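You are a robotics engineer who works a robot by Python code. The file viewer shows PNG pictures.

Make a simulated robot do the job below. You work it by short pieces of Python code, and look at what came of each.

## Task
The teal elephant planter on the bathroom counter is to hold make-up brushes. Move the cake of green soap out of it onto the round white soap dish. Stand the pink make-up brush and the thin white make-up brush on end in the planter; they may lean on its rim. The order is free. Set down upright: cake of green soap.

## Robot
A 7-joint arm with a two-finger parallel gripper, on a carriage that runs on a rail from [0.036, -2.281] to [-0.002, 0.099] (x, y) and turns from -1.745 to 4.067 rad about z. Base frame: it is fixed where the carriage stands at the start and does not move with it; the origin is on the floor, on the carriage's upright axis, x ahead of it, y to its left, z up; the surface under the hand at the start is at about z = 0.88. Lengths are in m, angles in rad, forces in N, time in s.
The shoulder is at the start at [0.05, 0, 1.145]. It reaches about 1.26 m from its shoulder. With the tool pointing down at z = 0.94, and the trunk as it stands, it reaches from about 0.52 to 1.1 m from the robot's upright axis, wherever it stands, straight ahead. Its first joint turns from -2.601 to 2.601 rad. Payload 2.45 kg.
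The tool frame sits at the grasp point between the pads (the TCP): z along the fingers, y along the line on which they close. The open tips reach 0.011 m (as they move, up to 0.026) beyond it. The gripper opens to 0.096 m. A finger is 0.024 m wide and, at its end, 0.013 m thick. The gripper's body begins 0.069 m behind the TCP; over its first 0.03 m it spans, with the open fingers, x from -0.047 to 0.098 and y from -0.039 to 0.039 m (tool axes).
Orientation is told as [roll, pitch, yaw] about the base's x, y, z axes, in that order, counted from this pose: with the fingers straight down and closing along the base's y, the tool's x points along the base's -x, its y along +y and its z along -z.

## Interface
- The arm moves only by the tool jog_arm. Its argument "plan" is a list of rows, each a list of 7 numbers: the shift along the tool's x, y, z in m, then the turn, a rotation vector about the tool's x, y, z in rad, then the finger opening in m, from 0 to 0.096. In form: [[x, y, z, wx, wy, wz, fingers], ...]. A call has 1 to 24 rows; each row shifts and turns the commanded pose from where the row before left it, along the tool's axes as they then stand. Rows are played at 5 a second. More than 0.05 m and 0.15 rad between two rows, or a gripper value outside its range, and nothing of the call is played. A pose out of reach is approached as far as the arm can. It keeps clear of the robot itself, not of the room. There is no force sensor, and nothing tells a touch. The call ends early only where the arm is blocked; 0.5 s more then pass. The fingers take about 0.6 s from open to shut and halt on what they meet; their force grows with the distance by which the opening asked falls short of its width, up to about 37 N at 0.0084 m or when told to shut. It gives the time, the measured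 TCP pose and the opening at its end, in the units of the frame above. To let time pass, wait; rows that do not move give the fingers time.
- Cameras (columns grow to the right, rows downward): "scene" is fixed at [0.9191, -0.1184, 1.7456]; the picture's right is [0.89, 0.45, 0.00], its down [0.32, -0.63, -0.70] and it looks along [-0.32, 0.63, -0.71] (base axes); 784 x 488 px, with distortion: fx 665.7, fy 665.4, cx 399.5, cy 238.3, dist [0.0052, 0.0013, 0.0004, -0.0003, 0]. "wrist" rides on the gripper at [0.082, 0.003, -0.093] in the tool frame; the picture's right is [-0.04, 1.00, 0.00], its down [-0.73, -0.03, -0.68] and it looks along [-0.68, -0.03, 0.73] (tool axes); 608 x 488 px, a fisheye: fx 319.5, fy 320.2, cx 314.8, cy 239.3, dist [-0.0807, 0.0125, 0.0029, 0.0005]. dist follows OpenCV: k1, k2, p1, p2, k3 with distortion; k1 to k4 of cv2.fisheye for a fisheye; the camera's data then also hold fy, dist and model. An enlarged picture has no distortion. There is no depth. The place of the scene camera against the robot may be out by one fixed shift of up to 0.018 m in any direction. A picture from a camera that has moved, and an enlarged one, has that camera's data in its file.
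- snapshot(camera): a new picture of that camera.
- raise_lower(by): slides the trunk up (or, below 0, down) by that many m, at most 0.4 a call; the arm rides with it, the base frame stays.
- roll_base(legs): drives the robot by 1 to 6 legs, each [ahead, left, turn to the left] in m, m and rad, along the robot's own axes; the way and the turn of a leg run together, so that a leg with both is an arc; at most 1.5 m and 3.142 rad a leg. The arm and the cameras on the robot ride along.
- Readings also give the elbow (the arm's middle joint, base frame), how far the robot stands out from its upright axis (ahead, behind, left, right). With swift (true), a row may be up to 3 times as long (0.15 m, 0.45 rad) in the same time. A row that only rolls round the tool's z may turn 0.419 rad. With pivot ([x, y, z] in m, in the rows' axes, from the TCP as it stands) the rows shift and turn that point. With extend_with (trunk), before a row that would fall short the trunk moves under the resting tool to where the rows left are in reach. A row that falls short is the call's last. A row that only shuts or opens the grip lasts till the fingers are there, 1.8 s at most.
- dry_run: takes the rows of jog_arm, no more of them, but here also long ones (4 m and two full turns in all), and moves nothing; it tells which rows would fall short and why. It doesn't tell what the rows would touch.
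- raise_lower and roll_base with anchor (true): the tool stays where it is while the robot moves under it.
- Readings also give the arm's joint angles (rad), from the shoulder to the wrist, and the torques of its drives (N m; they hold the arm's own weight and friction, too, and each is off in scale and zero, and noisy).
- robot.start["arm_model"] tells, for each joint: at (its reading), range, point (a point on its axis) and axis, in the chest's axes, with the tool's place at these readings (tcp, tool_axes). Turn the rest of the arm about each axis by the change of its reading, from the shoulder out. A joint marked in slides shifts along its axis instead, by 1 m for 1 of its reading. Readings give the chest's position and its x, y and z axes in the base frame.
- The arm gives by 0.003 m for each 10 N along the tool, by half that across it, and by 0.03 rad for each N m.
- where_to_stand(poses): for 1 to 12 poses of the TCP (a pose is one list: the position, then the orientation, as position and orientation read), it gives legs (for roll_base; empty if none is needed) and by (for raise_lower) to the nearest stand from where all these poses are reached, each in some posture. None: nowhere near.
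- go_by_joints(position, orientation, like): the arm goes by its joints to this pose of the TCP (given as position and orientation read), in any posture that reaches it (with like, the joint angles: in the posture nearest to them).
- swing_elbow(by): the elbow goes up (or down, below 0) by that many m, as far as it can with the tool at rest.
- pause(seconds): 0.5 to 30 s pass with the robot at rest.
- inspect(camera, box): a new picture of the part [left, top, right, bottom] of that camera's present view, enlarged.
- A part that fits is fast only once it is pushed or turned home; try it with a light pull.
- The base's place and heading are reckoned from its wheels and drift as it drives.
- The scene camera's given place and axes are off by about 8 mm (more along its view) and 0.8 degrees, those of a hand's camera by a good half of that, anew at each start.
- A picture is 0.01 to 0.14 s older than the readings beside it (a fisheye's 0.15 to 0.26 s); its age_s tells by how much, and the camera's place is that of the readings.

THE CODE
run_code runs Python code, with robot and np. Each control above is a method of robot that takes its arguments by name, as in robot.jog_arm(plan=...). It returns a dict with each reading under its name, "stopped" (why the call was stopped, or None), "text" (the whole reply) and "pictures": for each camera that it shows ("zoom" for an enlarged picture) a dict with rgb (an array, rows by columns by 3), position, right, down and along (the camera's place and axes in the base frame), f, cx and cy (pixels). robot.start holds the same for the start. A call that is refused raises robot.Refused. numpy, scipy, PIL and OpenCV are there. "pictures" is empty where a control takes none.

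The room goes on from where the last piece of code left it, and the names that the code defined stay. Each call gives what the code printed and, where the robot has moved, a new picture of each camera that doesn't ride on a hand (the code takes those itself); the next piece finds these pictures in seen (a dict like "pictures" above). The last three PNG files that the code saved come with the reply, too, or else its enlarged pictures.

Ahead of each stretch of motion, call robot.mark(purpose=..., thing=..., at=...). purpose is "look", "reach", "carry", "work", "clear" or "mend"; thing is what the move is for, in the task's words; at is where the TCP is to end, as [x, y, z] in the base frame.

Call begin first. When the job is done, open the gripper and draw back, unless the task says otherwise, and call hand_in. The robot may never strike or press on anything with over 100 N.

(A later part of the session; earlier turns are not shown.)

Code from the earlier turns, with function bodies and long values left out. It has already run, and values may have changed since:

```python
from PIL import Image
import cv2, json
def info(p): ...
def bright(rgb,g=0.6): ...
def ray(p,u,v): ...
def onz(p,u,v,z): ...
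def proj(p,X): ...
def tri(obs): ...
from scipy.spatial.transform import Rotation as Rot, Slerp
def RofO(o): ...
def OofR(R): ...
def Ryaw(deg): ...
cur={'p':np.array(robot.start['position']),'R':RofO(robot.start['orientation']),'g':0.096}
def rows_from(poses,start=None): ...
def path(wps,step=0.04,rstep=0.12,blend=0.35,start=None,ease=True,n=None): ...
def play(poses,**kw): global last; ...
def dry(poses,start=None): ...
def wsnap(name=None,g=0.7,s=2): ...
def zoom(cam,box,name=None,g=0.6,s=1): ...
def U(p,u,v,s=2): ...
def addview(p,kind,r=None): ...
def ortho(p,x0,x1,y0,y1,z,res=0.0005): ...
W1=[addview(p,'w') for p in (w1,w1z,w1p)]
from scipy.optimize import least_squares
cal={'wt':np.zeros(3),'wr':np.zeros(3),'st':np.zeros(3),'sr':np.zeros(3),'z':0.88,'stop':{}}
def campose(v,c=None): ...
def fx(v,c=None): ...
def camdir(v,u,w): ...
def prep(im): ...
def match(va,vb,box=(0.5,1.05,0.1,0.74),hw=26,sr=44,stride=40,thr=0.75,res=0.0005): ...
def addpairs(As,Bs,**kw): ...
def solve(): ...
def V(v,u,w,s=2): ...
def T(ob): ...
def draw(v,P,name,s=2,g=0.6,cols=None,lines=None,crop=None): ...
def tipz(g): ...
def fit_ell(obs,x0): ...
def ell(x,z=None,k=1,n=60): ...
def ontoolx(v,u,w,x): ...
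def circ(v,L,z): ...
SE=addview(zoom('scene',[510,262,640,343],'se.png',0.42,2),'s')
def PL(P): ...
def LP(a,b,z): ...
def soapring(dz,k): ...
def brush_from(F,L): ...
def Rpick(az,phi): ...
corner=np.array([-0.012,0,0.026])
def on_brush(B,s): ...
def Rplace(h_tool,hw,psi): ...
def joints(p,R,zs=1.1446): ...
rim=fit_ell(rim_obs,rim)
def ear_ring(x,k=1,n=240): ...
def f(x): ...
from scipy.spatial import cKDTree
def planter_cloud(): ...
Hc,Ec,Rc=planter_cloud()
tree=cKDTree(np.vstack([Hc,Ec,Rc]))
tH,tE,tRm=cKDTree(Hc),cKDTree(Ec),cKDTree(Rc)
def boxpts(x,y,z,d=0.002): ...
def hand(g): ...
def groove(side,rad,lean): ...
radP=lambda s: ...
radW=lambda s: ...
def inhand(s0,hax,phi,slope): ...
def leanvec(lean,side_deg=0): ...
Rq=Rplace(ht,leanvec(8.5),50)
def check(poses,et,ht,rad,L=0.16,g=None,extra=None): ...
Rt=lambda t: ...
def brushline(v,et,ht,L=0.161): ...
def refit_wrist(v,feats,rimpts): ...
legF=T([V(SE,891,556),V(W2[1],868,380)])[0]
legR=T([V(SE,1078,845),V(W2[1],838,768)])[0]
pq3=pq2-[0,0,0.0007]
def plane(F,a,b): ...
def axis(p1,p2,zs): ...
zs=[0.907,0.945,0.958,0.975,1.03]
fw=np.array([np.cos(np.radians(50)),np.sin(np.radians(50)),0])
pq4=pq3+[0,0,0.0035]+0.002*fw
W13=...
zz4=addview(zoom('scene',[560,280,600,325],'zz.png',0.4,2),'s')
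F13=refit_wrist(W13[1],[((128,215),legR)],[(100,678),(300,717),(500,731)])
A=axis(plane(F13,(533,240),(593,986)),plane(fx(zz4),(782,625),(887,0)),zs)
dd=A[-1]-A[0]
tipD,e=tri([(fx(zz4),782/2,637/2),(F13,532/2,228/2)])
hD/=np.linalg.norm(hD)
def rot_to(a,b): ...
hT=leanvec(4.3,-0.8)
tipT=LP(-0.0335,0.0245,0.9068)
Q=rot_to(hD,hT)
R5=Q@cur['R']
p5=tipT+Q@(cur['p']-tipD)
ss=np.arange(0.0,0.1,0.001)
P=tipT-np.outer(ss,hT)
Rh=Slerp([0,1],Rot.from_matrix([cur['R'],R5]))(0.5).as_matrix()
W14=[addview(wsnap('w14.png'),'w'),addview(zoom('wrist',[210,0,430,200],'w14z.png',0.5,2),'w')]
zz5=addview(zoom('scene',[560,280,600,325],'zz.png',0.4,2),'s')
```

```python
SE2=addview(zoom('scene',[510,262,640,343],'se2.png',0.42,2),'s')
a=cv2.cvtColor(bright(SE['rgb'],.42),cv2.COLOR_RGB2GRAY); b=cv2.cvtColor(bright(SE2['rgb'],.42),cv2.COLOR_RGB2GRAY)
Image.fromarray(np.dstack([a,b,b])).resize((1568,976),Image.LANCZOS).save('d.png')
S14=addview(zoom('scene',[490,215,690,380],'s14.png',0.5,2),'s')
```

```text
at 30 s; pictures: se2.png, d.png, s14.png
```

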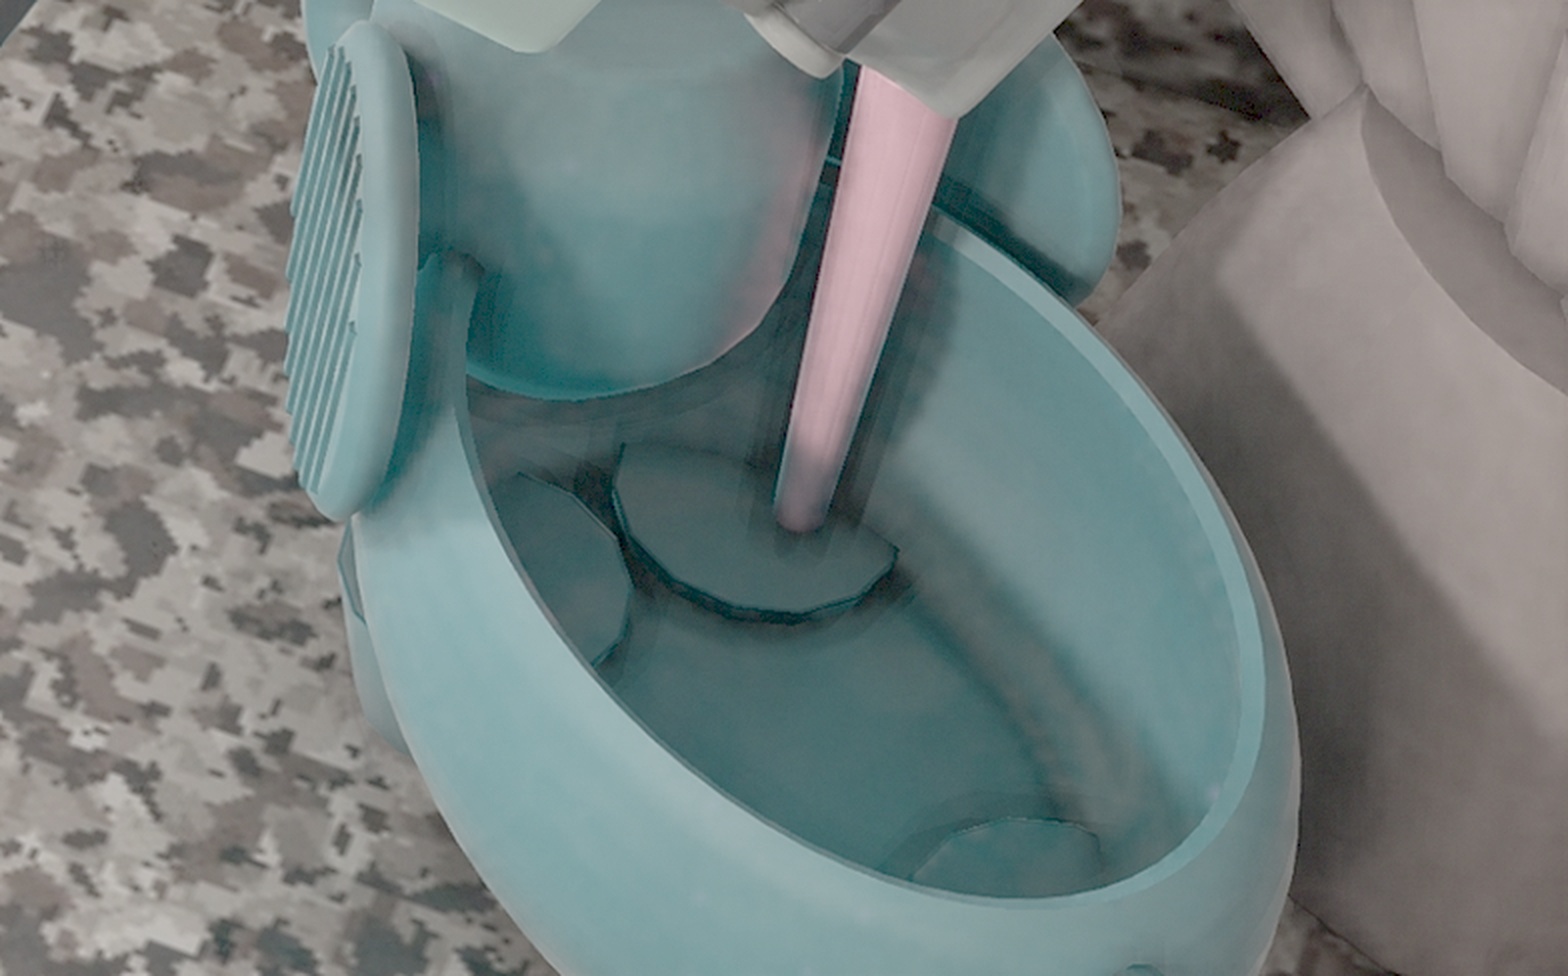

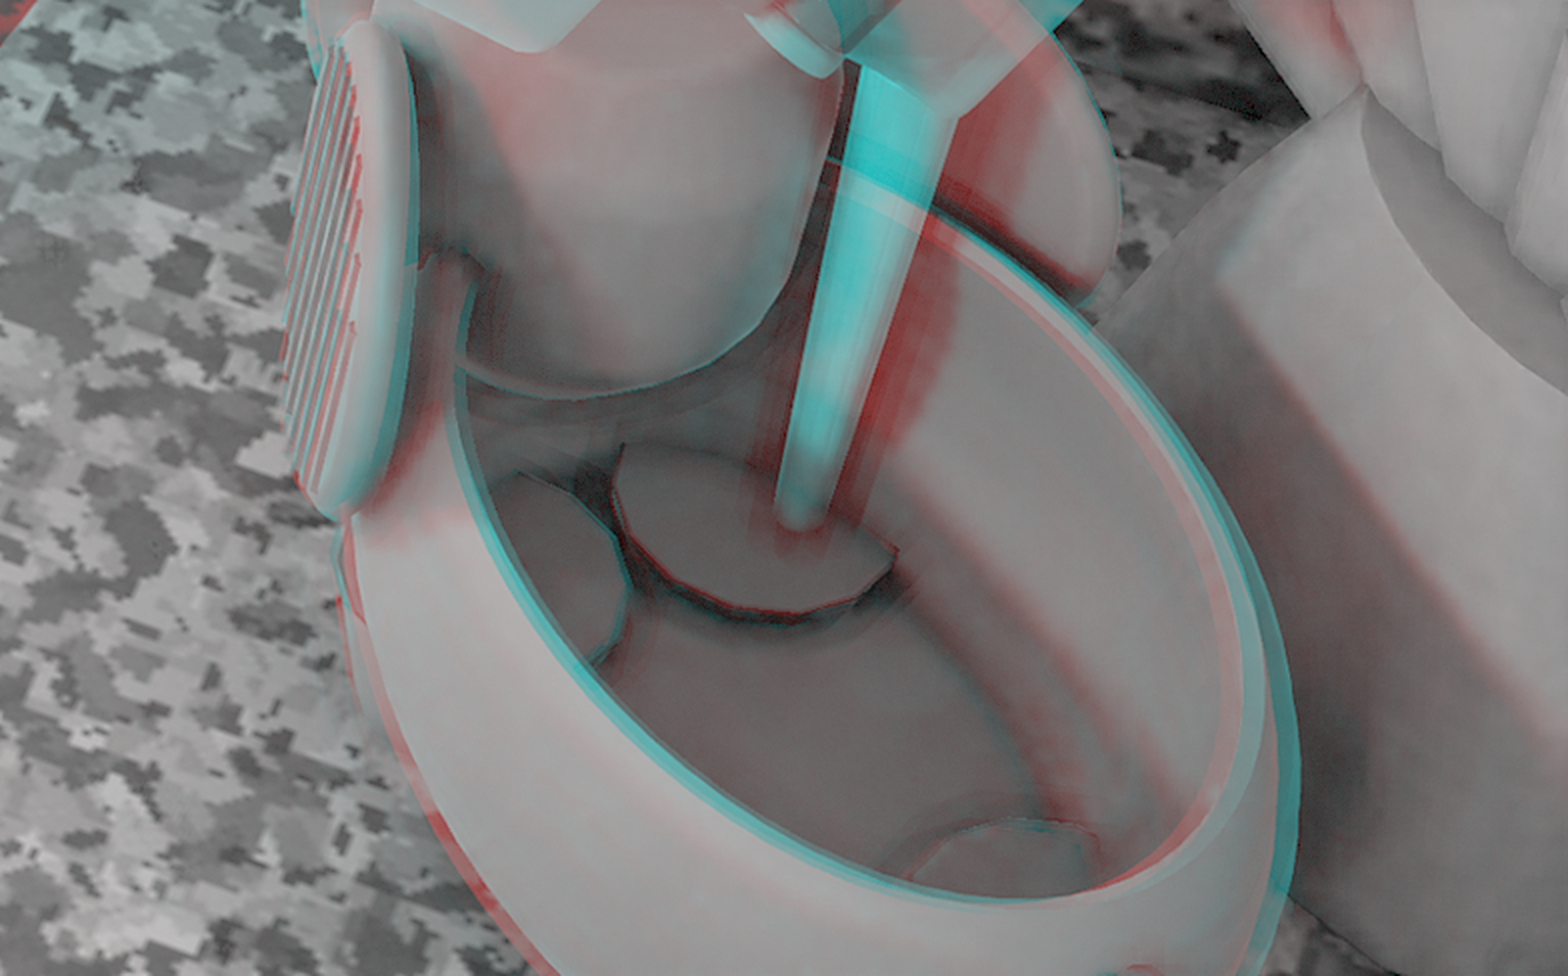

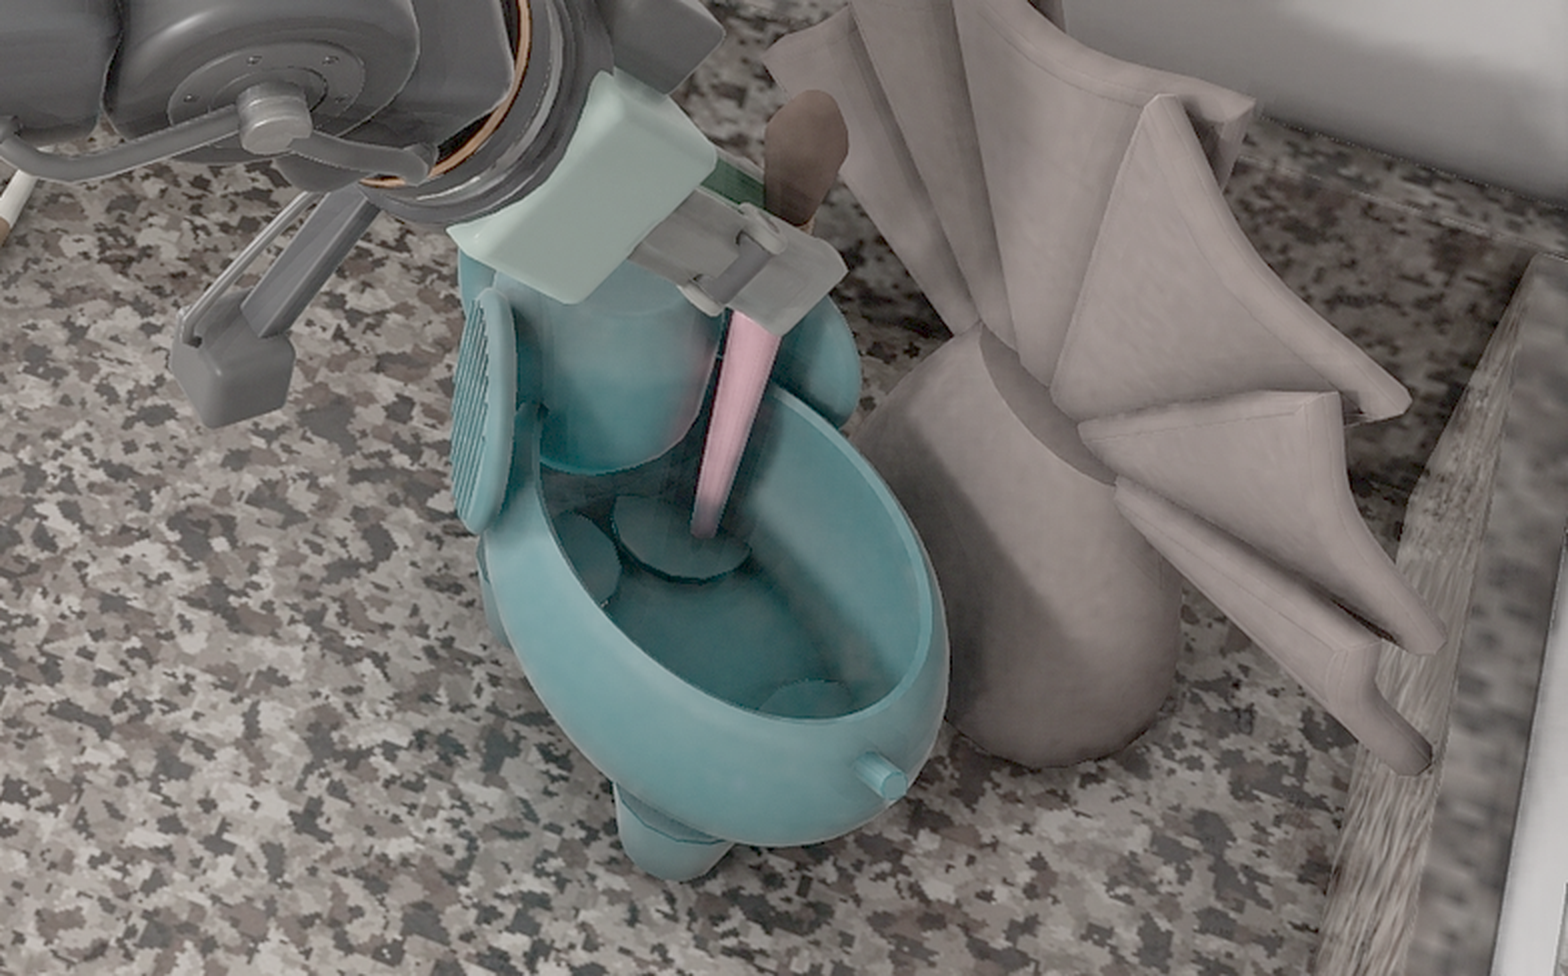

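```python
rim0=rim.copy()
def reg(vn,feats,rimpts):
    Fo,Fn=fx(SE),fx(vn); c0,s0=np.cos(rim0[5]),np.sin(rim0[5])
    Lc=[]
    for (a,b),(c,d),z in feats:
        P=onz(Fo,a/2,b/2,z)[:2]-rim0[:2]; Lc.append((np.array([c0*P[0]+s0*P[1],-s0*P[0]+c0*P[1]]),onz(Fn,c/2,d/2,z)[:2]))
    RP=[onz(Fn,u/2,w/2,rim0[2])[:2] for u,w in rimpts]
    def f(x):
        c,s=np.cos(x[2]),np.sin(x[2]); M=np.array([[c,-s],[s,c]]); r=[]
        for l,w in Lc: r+=list(M@l+x[:2]-w)
        for P in RP:
            a,b=M.T@(P-x[:2]); k=np.hypot(a/rim0[3],b/rim0[4]); r.append(0.5*(k-1)*np.hypot(a,b)/k)
        return np.array(r)
    s=least_squares(f,[rim0[0],rim0[1],rim0[5]]); print('shift',s.x[:2]-rim0[:2],'turn',np.degrees(s.x[2]-rim0[5]),'res',np.round(s.fun*1000,1))
    out=rim0.copy(); out[:2]=s.x[:2]; out[5]=s.x[2]; return out
legF_l,legR_l=PL(legF),PL(legR)
rim=reg(SE2,[((891,556),(897,550),.907),((624,443),(625,443),.907),((516,470),(521,474),.907),((1078,845),(1097,830),.907),((330,508),(342,520),.955)],[(1240,680),(1030,897),(700,770),(1100,373)])
def rebuild():
    global Hc,Ec,Rc,tree,tH,tE,tRm,legF,legR
    Hc,Ec,Rc=planter_cloud(); tree=cKDTree(np.vstack([Hc,Ec,Rc])); tH,tE,tRm=cKDTree(Hc),cKDTree(Ec),cKDTree(Rc); legF,legR=LP(*legF_l),LP(*legR_l)
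rebuild()
F14=refit_wrist(W14[1],[((60,270),legR),((455,272),legF)],[(50,715),(300,738),(500,723)])
A=axis(plane(F14,(546,350),(595,986)),plane(fx(zz5),(706,530),(844,0)),zs); dd=A[-1]-A[0]; print(np.degrees(np.arctan2(dd[:2],dd[2])),A[:,:2].ravel())
tipE,e=tri([(fx(zz5),705/2,542/2),(F14,539/2,233/2)]); print(PL(tipE),e)
P=np.array([LP(*(A[0]+dd/np.linalg.norm(dd)*s)) for s in ss])
for n2,t_ in (('head',tH),('rim',tRm),('ear',tE)):
    D=t_.query(P)[0]; i=np.argmin(D-radP(ss)); print('   ',n2,'gap',round(D[i]-radP(ss[i]),4),'at s',round(ss[i],3))
```

```text
shift [0.0017 0.0013] turn 2.166025267082639 res [-0.3  0.1 -0.   0.  -0.3  0.  -0.1 -0.7  0.7  0.3 -0.   0.2  0.1 -0.1]
shift [-0.001  -0.0001  0.0006] res [ 0.8 -1.5  0.1 -1.1  1.9  0.6 -0.6  0.3  0.8 -0.7 -0.   0.4]
[-4.0315  0.9561] [-0.0334  0.0241 -0.0361  0.0247 -0.037   0.0249 -0.0382  0.0252 -0.0421
  0.0261]
[-0.0335  0.0245  0.9091] [0.0011, 0.0011]
    head gap 0.0027 at s 0.064
    rim gap 0.0035 at s 0.053
    ear gap 0.0103 at s 0.085
at 30 s; pictures: none, as the robot has not moved
```

```python
p6=p5-[0,0,0.001]
robot.mark(purpose='clear',thing='pink make-up brush',at=p6.tolist())
r=play([(p6,R5,0.004),(p6,R5,0.024),(p6,R5,0.034)])
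W15=[addview(wsnap(),'w'),addview(zoom('wrist',[210,0,430,200],'w15z.png',0.5,2),'w'),addview(zoom('wrist',[270,150,390,310],'w15zz.png',0.6,2),'w')]
zz6=addview(zoom('scene',[560,280,600,325],'zz.png',0.4,2),'s')
```

```text
t 31.6 pos [0.8717, 0.6055, 1.0328] ori [-0.043, -0.832, 0.895] gap 0.0339 err [ 0.0001  0.0004 -0.0006] [ 0.0007 -0.0033  0.0006] 
 q [-0.599, 1.609, 0.199, 0.204, 0.243, -0.805, -0.372] tau [-0.94, 31.64, 1.83, 0.54, 0.24, 1.07, 0.0] chest [0.0004, 0.0005, 1.1446]
at 32 s; pictures: scene, w15z.png, w15zz.png, zz.png
```

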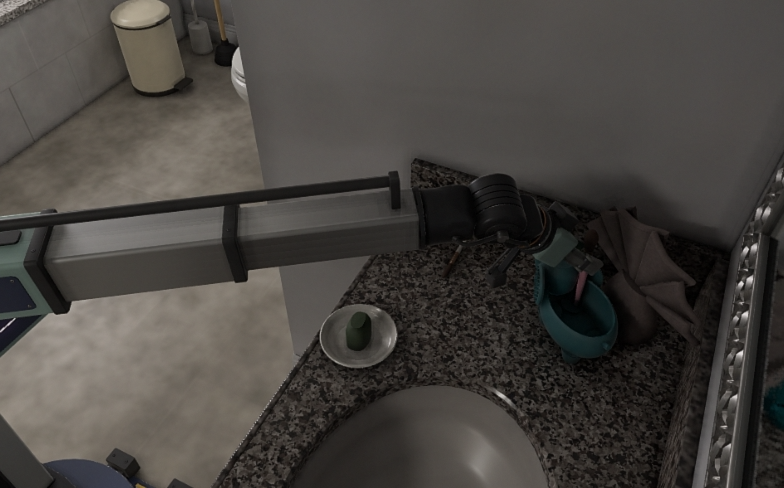

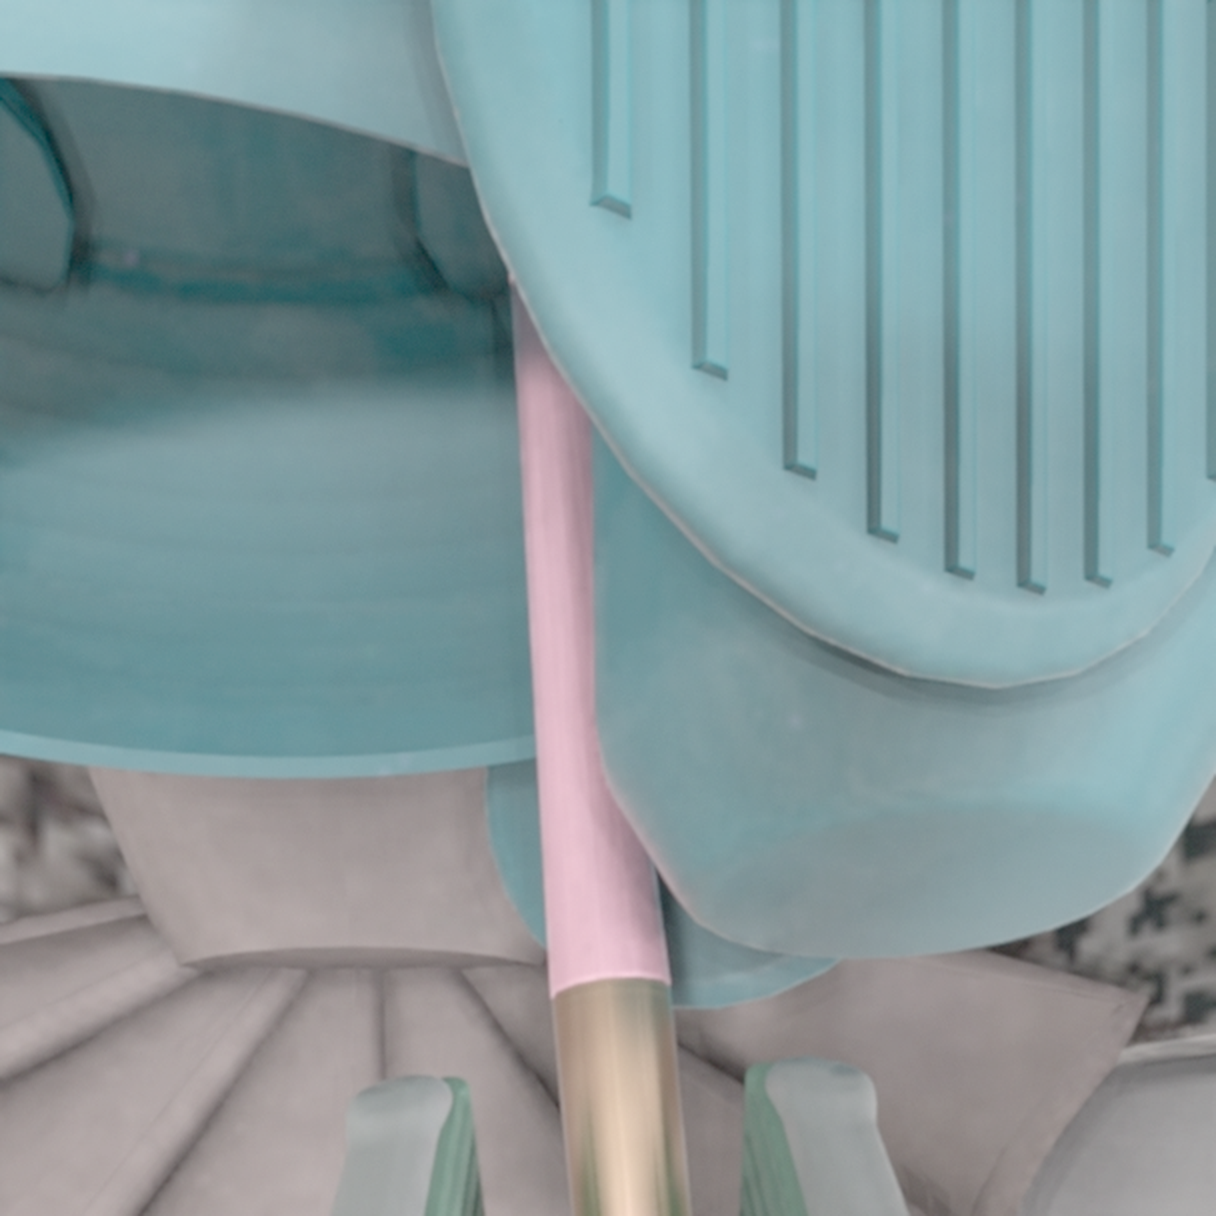

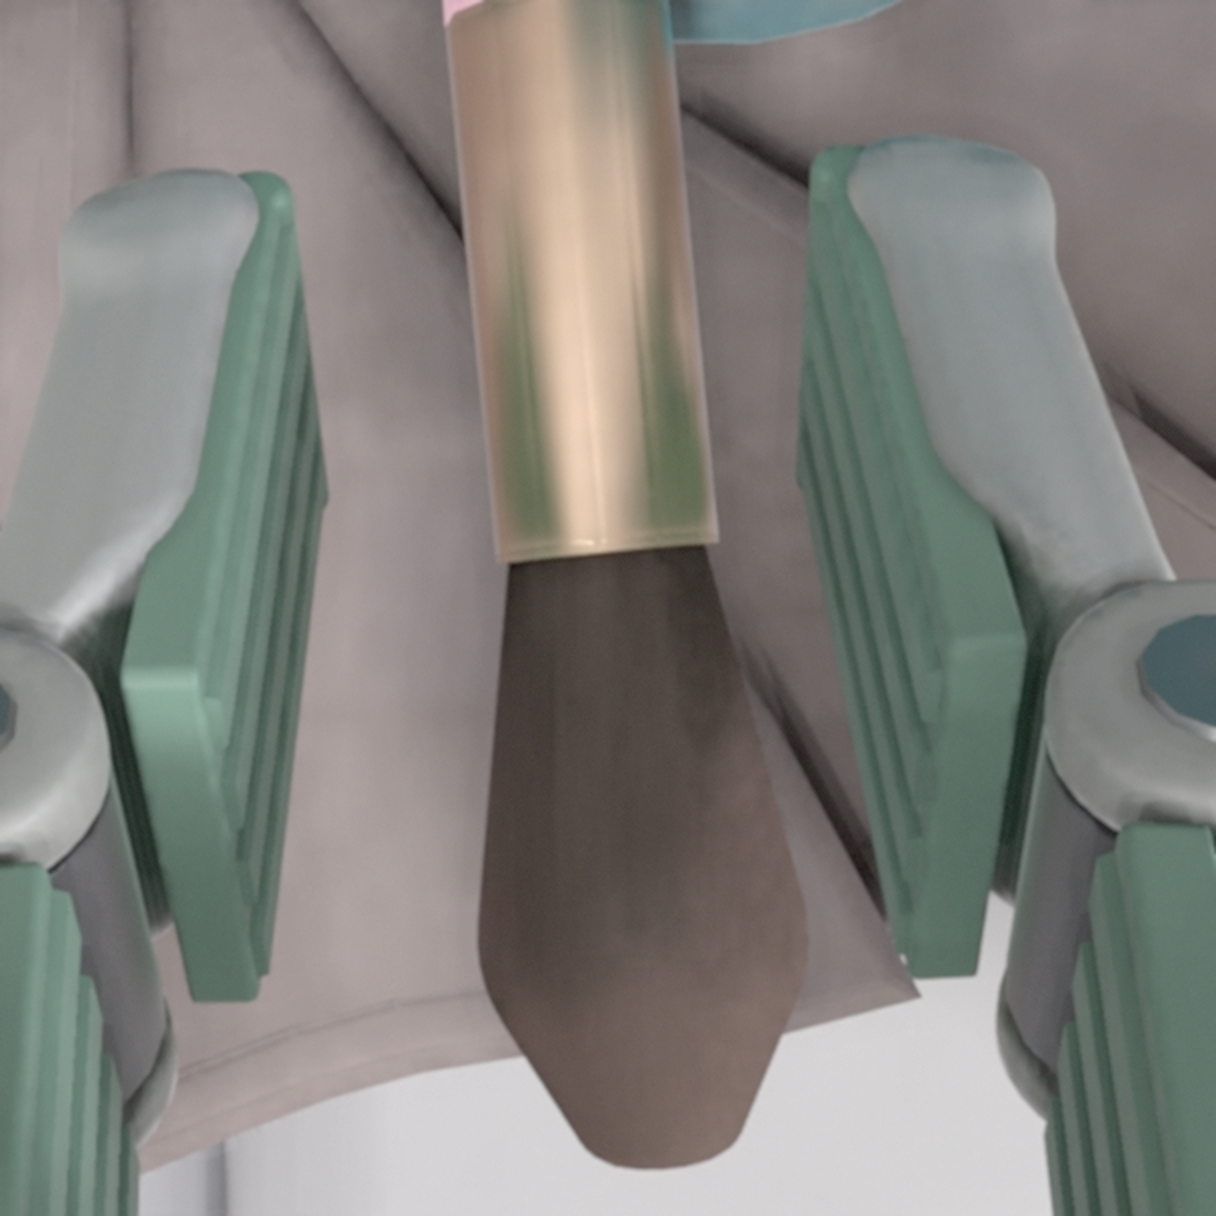

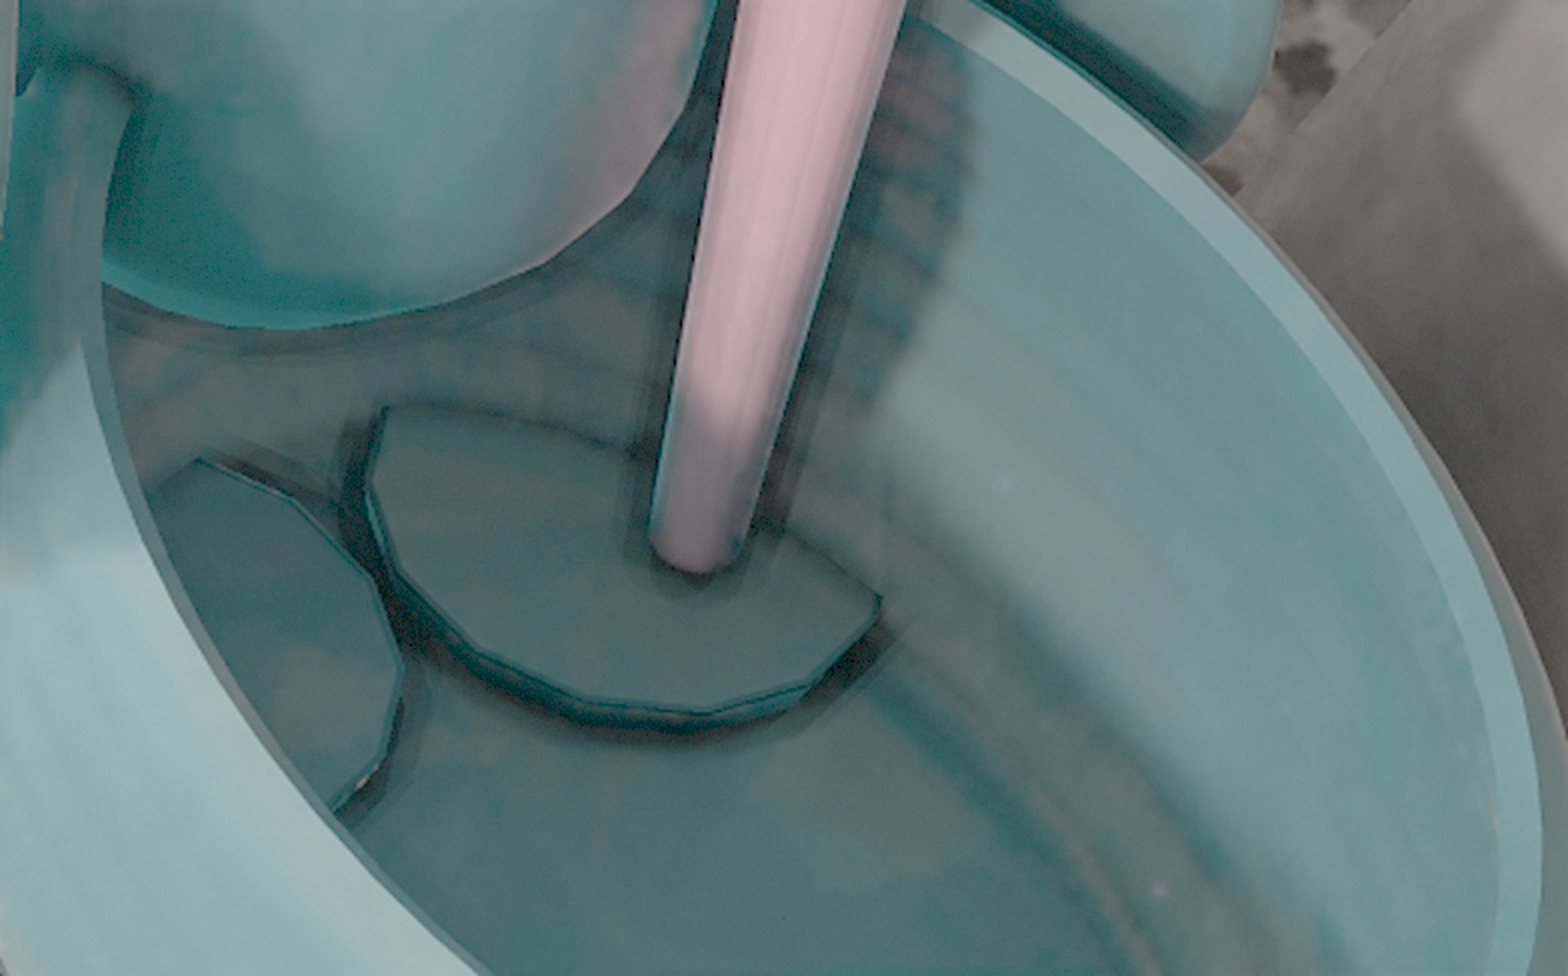

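```python
r=robot.pause(seconds=3); last=r; print(r['finger_gap'],r['time'])
W16=[addview(zoom('wrist',[270,150,390,310],'w16zz.png',0.6,2),'w')]
zz7=addview(zoom('scene',[560,280,600,325],'zz.png',0.4,2),'s')
def diff(a,b,name,g=.42):
    a=cv2.cvtColor(bright(a['rgb'],g),cv2.COLOR_RGB2GRAY); b=cv2.cvtColor(bright(b['rgb'],g),cv2.COLOR_RGB2GRAY); Image.fromarray(np.dstack([a,b,b])).resize((a.shape[1]*2,a.shape[0]*2),Image.LANCZOS).save(name)
diff(zz6,zz7,'d.png')
```

```text
0.0339 34.6
at 35 s; pictures: scene, w16zz.png, zz.png, d.png
```

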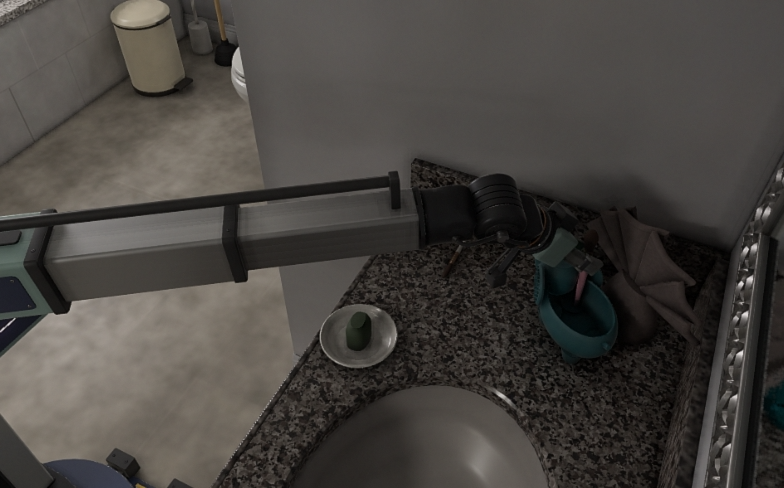

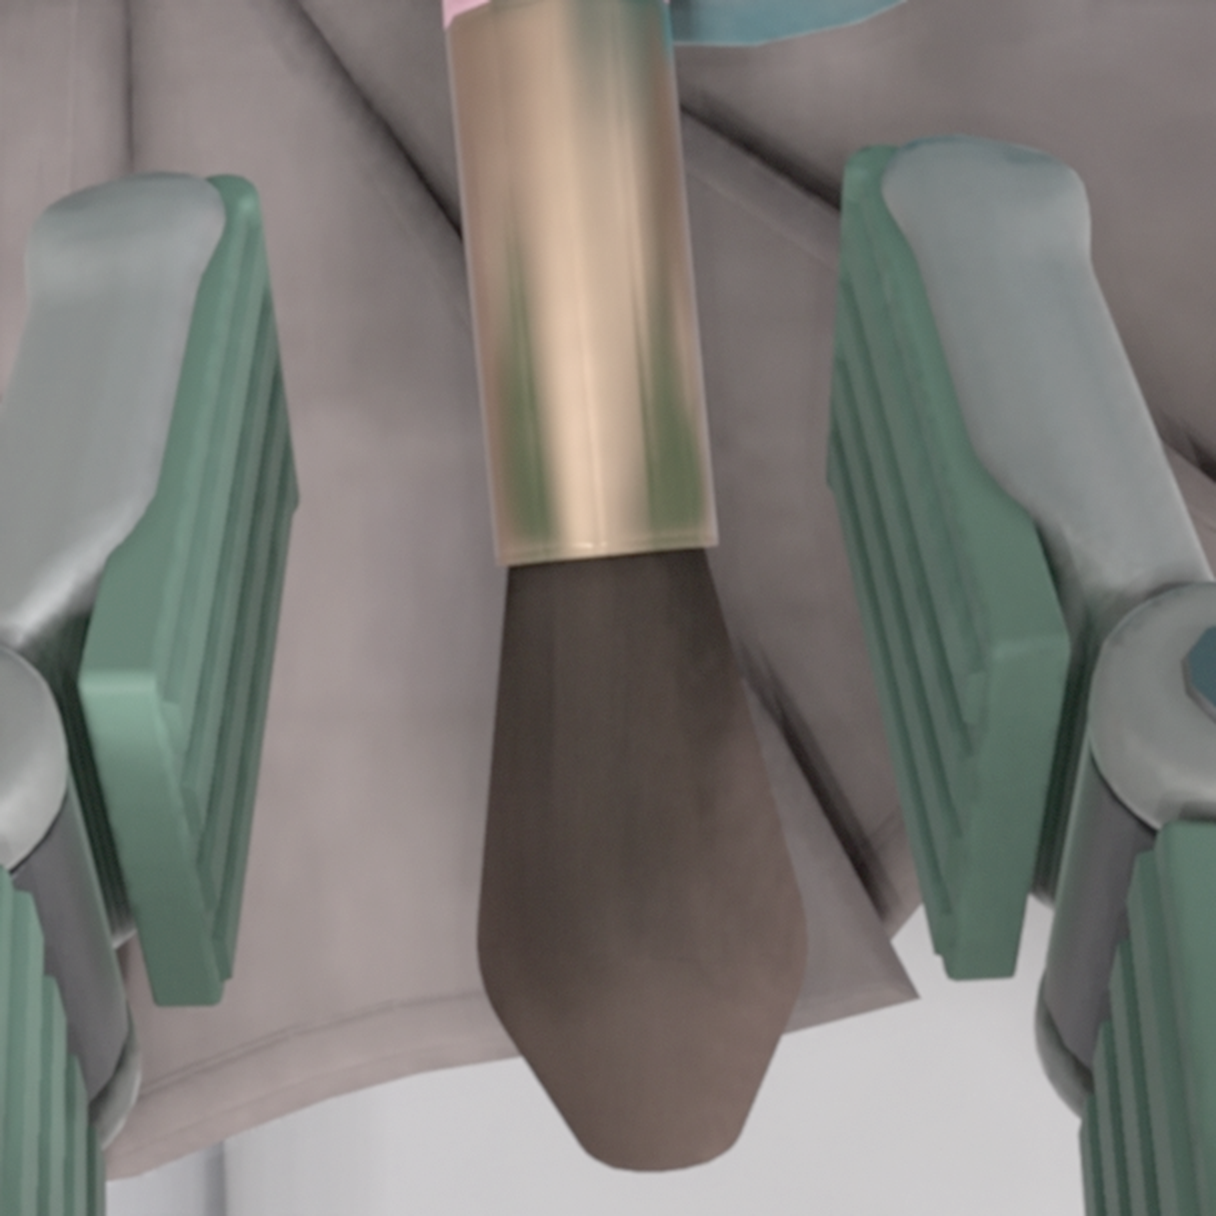

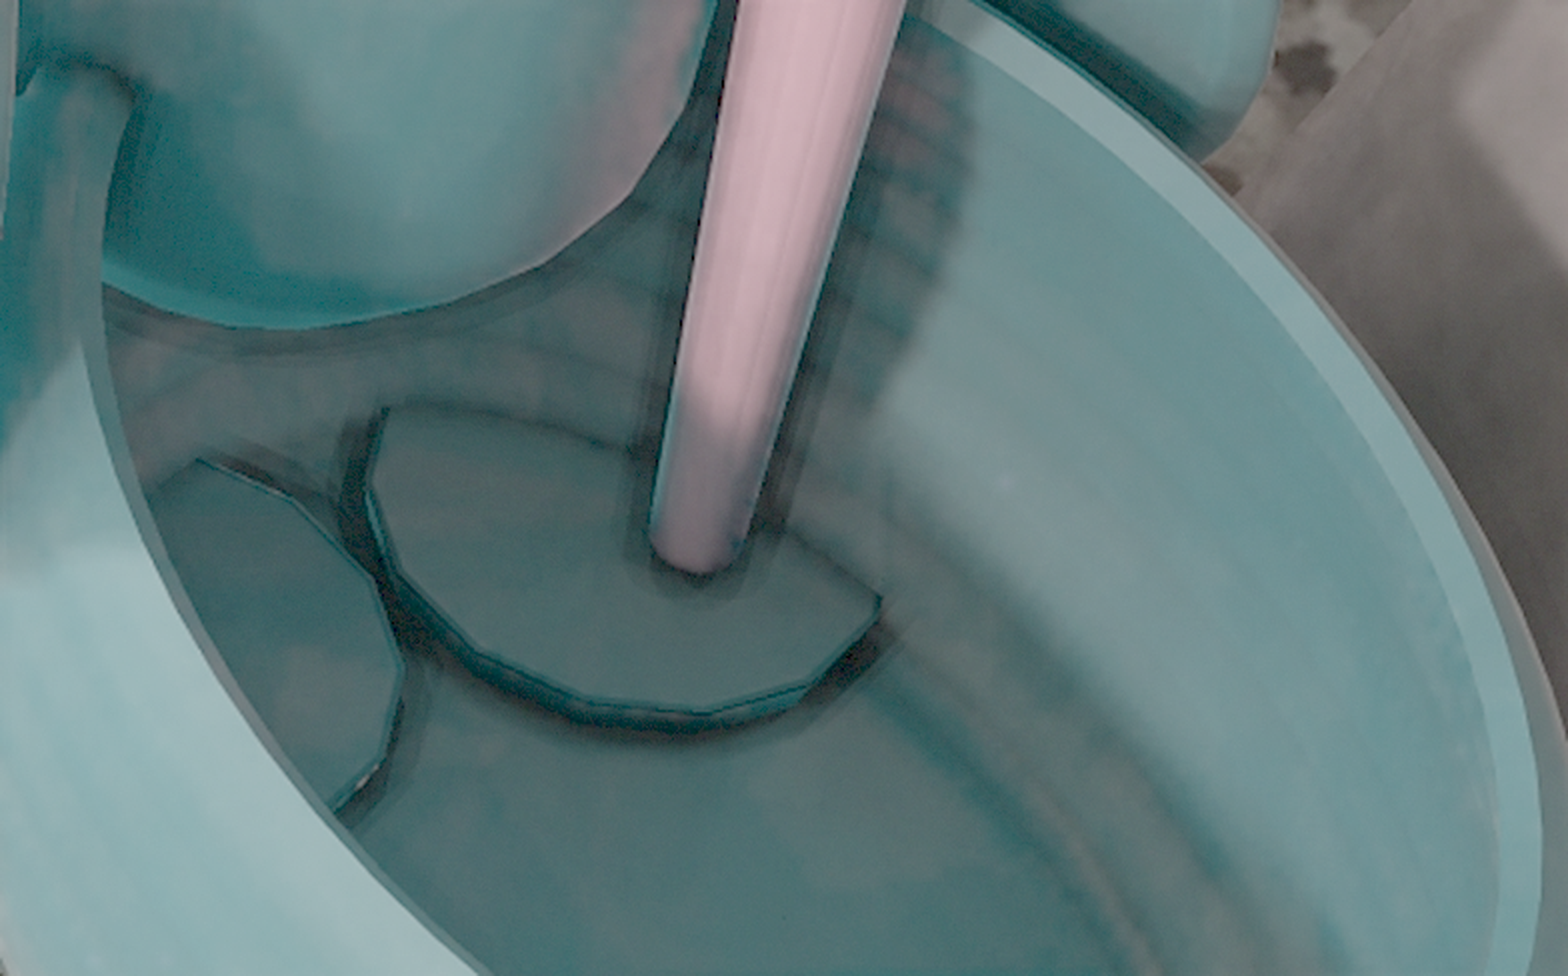

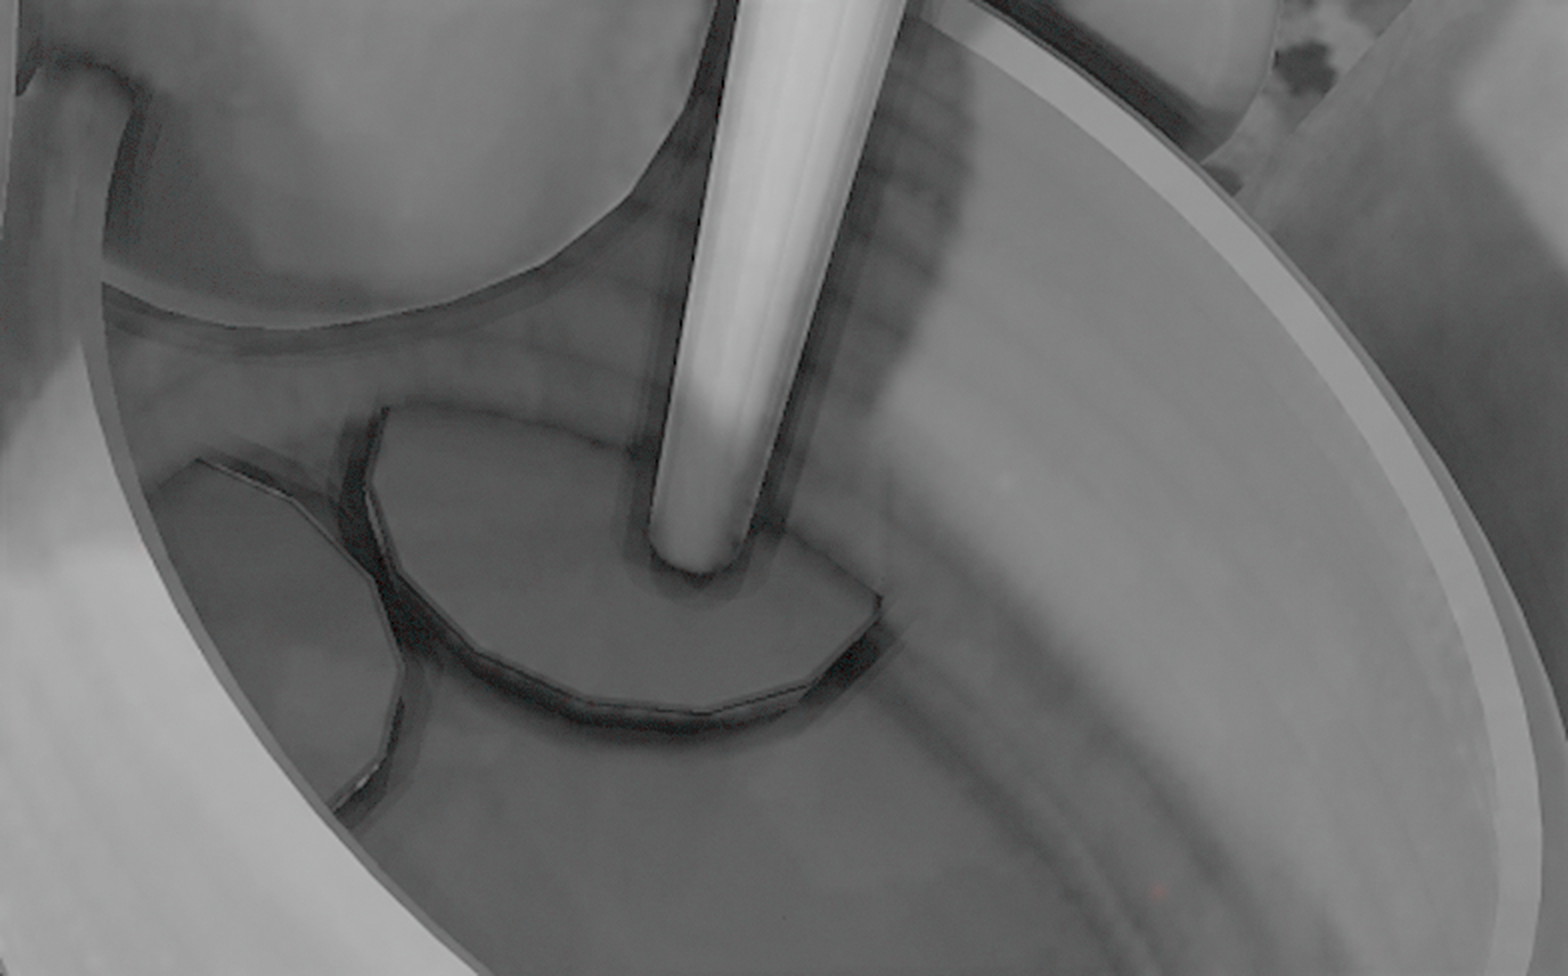

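```python
rim_now=rim.copy(); rim=rim0.copy()
print('rear legs',[np.round(PL(onz(fx(W1[2]),u/2,w/2,0.9065))[:2],4).tolist() for u,w in [(175,935),(215,912),(255,865),(272,812),(270,965),(262,915),(278,855),(300,822)]])
rim=rim_now.copy()
pinkpts=np.array([LP(-0.0338-0.09*s,0.024+0.01*s,0.907+s)+rr*np.array([np.cos(a),np.sin(a),0]) for s in np.arange(0.04,0.162,0.002) for rr in [0.0105 if s>0.122 else 0.007] for a in np.linspace(0,6.28,20)])
zc=cal['z']
wh=np.array([[0.6594,0.7392,0.8806],[0.6613,0.6579,0.8823],[0.6619,0.6259,0.8831]])
Rw=Rpick(91.3,40); c=on_brush(wh,0.103); c[2]=zc+0.0007; pw=c-Rw@corner+[0.0008,-0.0005,0]; print('white pick',pw,joints(pw,Rw))
back=-R5[:,2]*0.6+R5[:,0]*0.25; back/=np.linalg.norm(back); print(back)
sl=Slerp([0,1],Rot.from_matrix([R5,Rw])); Rt=lambda t: sl(t).as_matrix()
pA=[(p6+back*0.008,R5,0.04),(p6+back*0.025,R5,0.04),(p6+back*0.05,R5,0.04)]
st={'p':pA[-1][0],'R':R5,'g':0.04}
pB=path([([0.78,0.555,1.07],Rt(0.2),0.036),([0.675,0.61,0.99],Rt(0.93),0.028),(pw+[0,0,0.04],Rw,0.026)],step=0.035,rstep=0.14,blend=0.45,start=st)
check(pA+pB,None,None,None,extra=pinkpts); dry(pA+pB)
```

```text
rear legs [[0.0543, -0.0092], [0.049, -0.0044], [0.0403, -0.0016], [0.0321, -0.0031], [0.0543, 0.0092], [0.0472, 0.0036], [0.0378, 0.0013], [0.0322, 0.0021]]
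white pick [0.6626 0.6282 0.9071] (array([-0.6712,  1.48  ,  0.7896,  0.6134, -1.0972,  2.0401]), array([0.6658, 0.489 , 1.073 ]))
[-0.6188 -0.7086  0.3392]
 0.5 p [0.8667 0.5994 1.0361] hand 0.0068 zmin 1.0093 ymax 0.641 j [ 0.858   0.2464 -0.8147 -0.3729]
 1.5 p [0.8562 0.5874 1.0419] hand 0.0137 zmin 1.0151 ymax 0.629 j [ 0.8428  0.2492 -0.8233 -0.3768]
 2.5 p [0.8407 0.5697 1.0503] hand 0.0308 zmin 1.0236 ymax 0.611 j [ 0.8207  0.2536 -0.8365 -0.3826]
 3.5 p [0.8319 0.5676 1.0532] hand 0.0343 zmin 1.0266 ymax 0.609 j [ 0.8152  0.232  -0.8604 -0.2891]
 4.5 p [0.8159 0.5637 1.0584] hand 0.0411 zmin 1.0286 ymax 0.606 j [ 0.806   0.2006 -0.9068 -0.1258]
 5.5 p [0.8001 0.5601 1.0632] hand 0.0495 zmin 1.0307 ymax 0.602 j [ 0.7978  0.1789 -0.9552  0.0299]
 6.5 p [0.7865 0.5584 1.0653] hand 0.0580 zmin 1.0306 ymax 0.600 j [ 0.7927  0.1663 -1.0011  0.1788]
 7.5 p [0.7753 0.5591 1.0642] hand 0.0615 zmin 1.0277 ymax 0.599 j [ 0.7909  0.1617 -1.0426  0.3219]
 8.5 p [0.7666 0.562  1.0598] hand 0.0620 zmin 1.0221 ymax 0.601 j [ 0.7921  0.1646 -1.0785  0.4601]
 9.5 p [0.759 0.566 1.054] hand 0.0632 zmin 1.0156 ymax 0.605 j [ 0.7947  0.1741 -1.1107  0.5942]
10.5 p [0.7514 0.57   1.0482] hand 0.0666 zmin 1.0096 ymax 0.610 j [ 0.797   0.1896 -1.1404  0.725 ]
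11.5 p [0.7438 0.5739 1.0424] hand 0.0712 zmin 1.0042 ymax 0.614 j [ 0.799   0.2103 -1.1671  0.8529]
12.5 p [0.7362 0.5779 1.0367] hand 0.0728 zmin 0.9993 ymax 0.618 j [ 0.8005  0.2357 -1.1903  0.9784]
13.5 p [0.7286 0.5819 1.0309] hand 0.0746 zmin 0.9939 ymax 0.625 j [ 0.8015  0.2651 -1.2095  1.102 ]
14.5 p [0.7211 0.5859 1.0251] hand 0.0762 zmin 0.9876 ymax 0.634 j [ 0.8019  0.2979 -1.2244  1.2238]
15.5 p [0.7135 0.5899 1.0193] hand 0.0791 zmin 0.9817 ymax 0.641 j [ 0.8015  0.3336 -1.2348  1.3442]
16.5 p [0.7059 0.5938 1.0135] hand 0.0831 zmin 0.9764 ymax 0.646 j [ 0.8004  0.3715 -1.2404  1.4633]
17.5 p [0.6983 0.5978 1.0077] hand 0.0884 zmin 0.9715 ymax 0.650 j [ 0.7984  0.4111 -1.2411  1.5812]
18.5 p [0.6907 0.6018 1.0019] hand 0.0947 zmin 0.9671 ymax 0.652 j [ 0.7956  0.452  -1.2367  1.698 ]
19.5 p [0.6831 0.6058 0.9962] hand 0.0997 zmin 0.9631 ymax 0.652 j [ 0.792   0.4936 -1.2273  1.8136]
20.5 p [0.6753 0.6109 0.9872] hand 0.1049 zmin 0.9563 ymax 0.652 j [ 0.7881  0.5359 -1.2086  1.9273]
21.5 p [0.6667 0.6223 0.961 ] hand 0.1113 zmin 0.9324 ymax 0.657 j [ 0.7869  0.5791 -1.1632  2.0287]
22.5 p [0.6626 0.6282 0.9471] hand 0.1159 zmin 0.9196 ymax 0.660 j [ 0.787   0.5994 -1.1388  2.0722]
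23 rows
every row is in reach
at 35 s; pictures: scene
```

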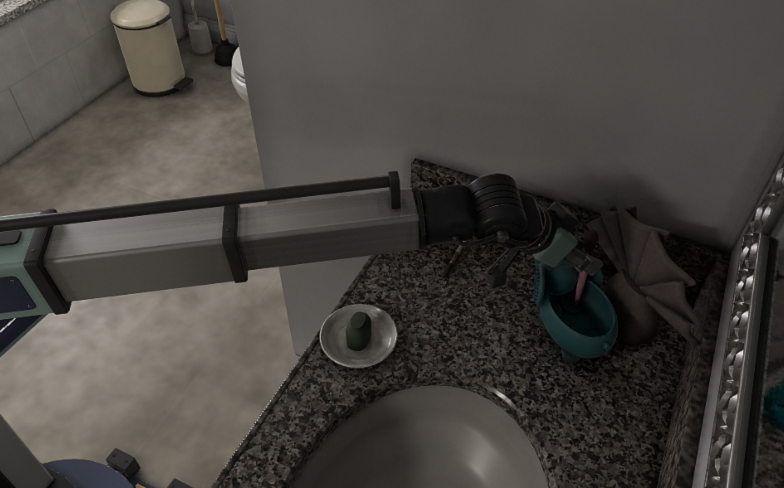

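```python
robot.mark(purpose='clear',thing='pink make-up brush',at=pA[-1][0].tolist())
r=play(pA)
robot.mark(purpose='reach',thing='thin white make-up brush',at=pw.tolist())
r=play(pB)
W17=[addview(wsnap(),'w'),addview(zoom('wrist',[190,0,450,260],'w17z.png',0.6,2),'w')]
S17=addview(zoom('scene',[490,215,690,380],'s17.png',0.5,2),'s')
zz8=addview(zoom('scene',[560,280,600,325],None),'s'); diff(zz7,zz8,'d.png')
```

```text
t 35.6 pos [0.8419, 0.5697, 1.0518] ori [-0.045, -0.832, 0.896] gap 0.04 err [0.0012 0.     0.0015] [-0.0002 -0.0043  0.0002] 
 q [-0.583, 1.632, 0.178, 0.183, 0.253, -0.831, -0.384] tau [-0.4, 31.15, 3.92, 0.18, 0.26, 0.9, 0.06] chest [0.0004, 0.0005, 1.1446]
t 40.4 pos [0.6625, 0.6279, 0.9448] ori [-0.005, 0.696, -1.547] gap 0.0262 err [-0.0001 -0.0003 -0.0023] [-0.0022  0.0038  0.0043] 
 q [-0.67, 1.529, 0.162, 0.166, 0.602, -1.141, 2.07] tau [-0.43, 28.36, -0.08, -2.65, 0.93, 0.38, 0.08] chest [0.0004, 0.0005, 1.1446]
at 40 s; pictures: scene, w17z.png, s17.png, d.png
```

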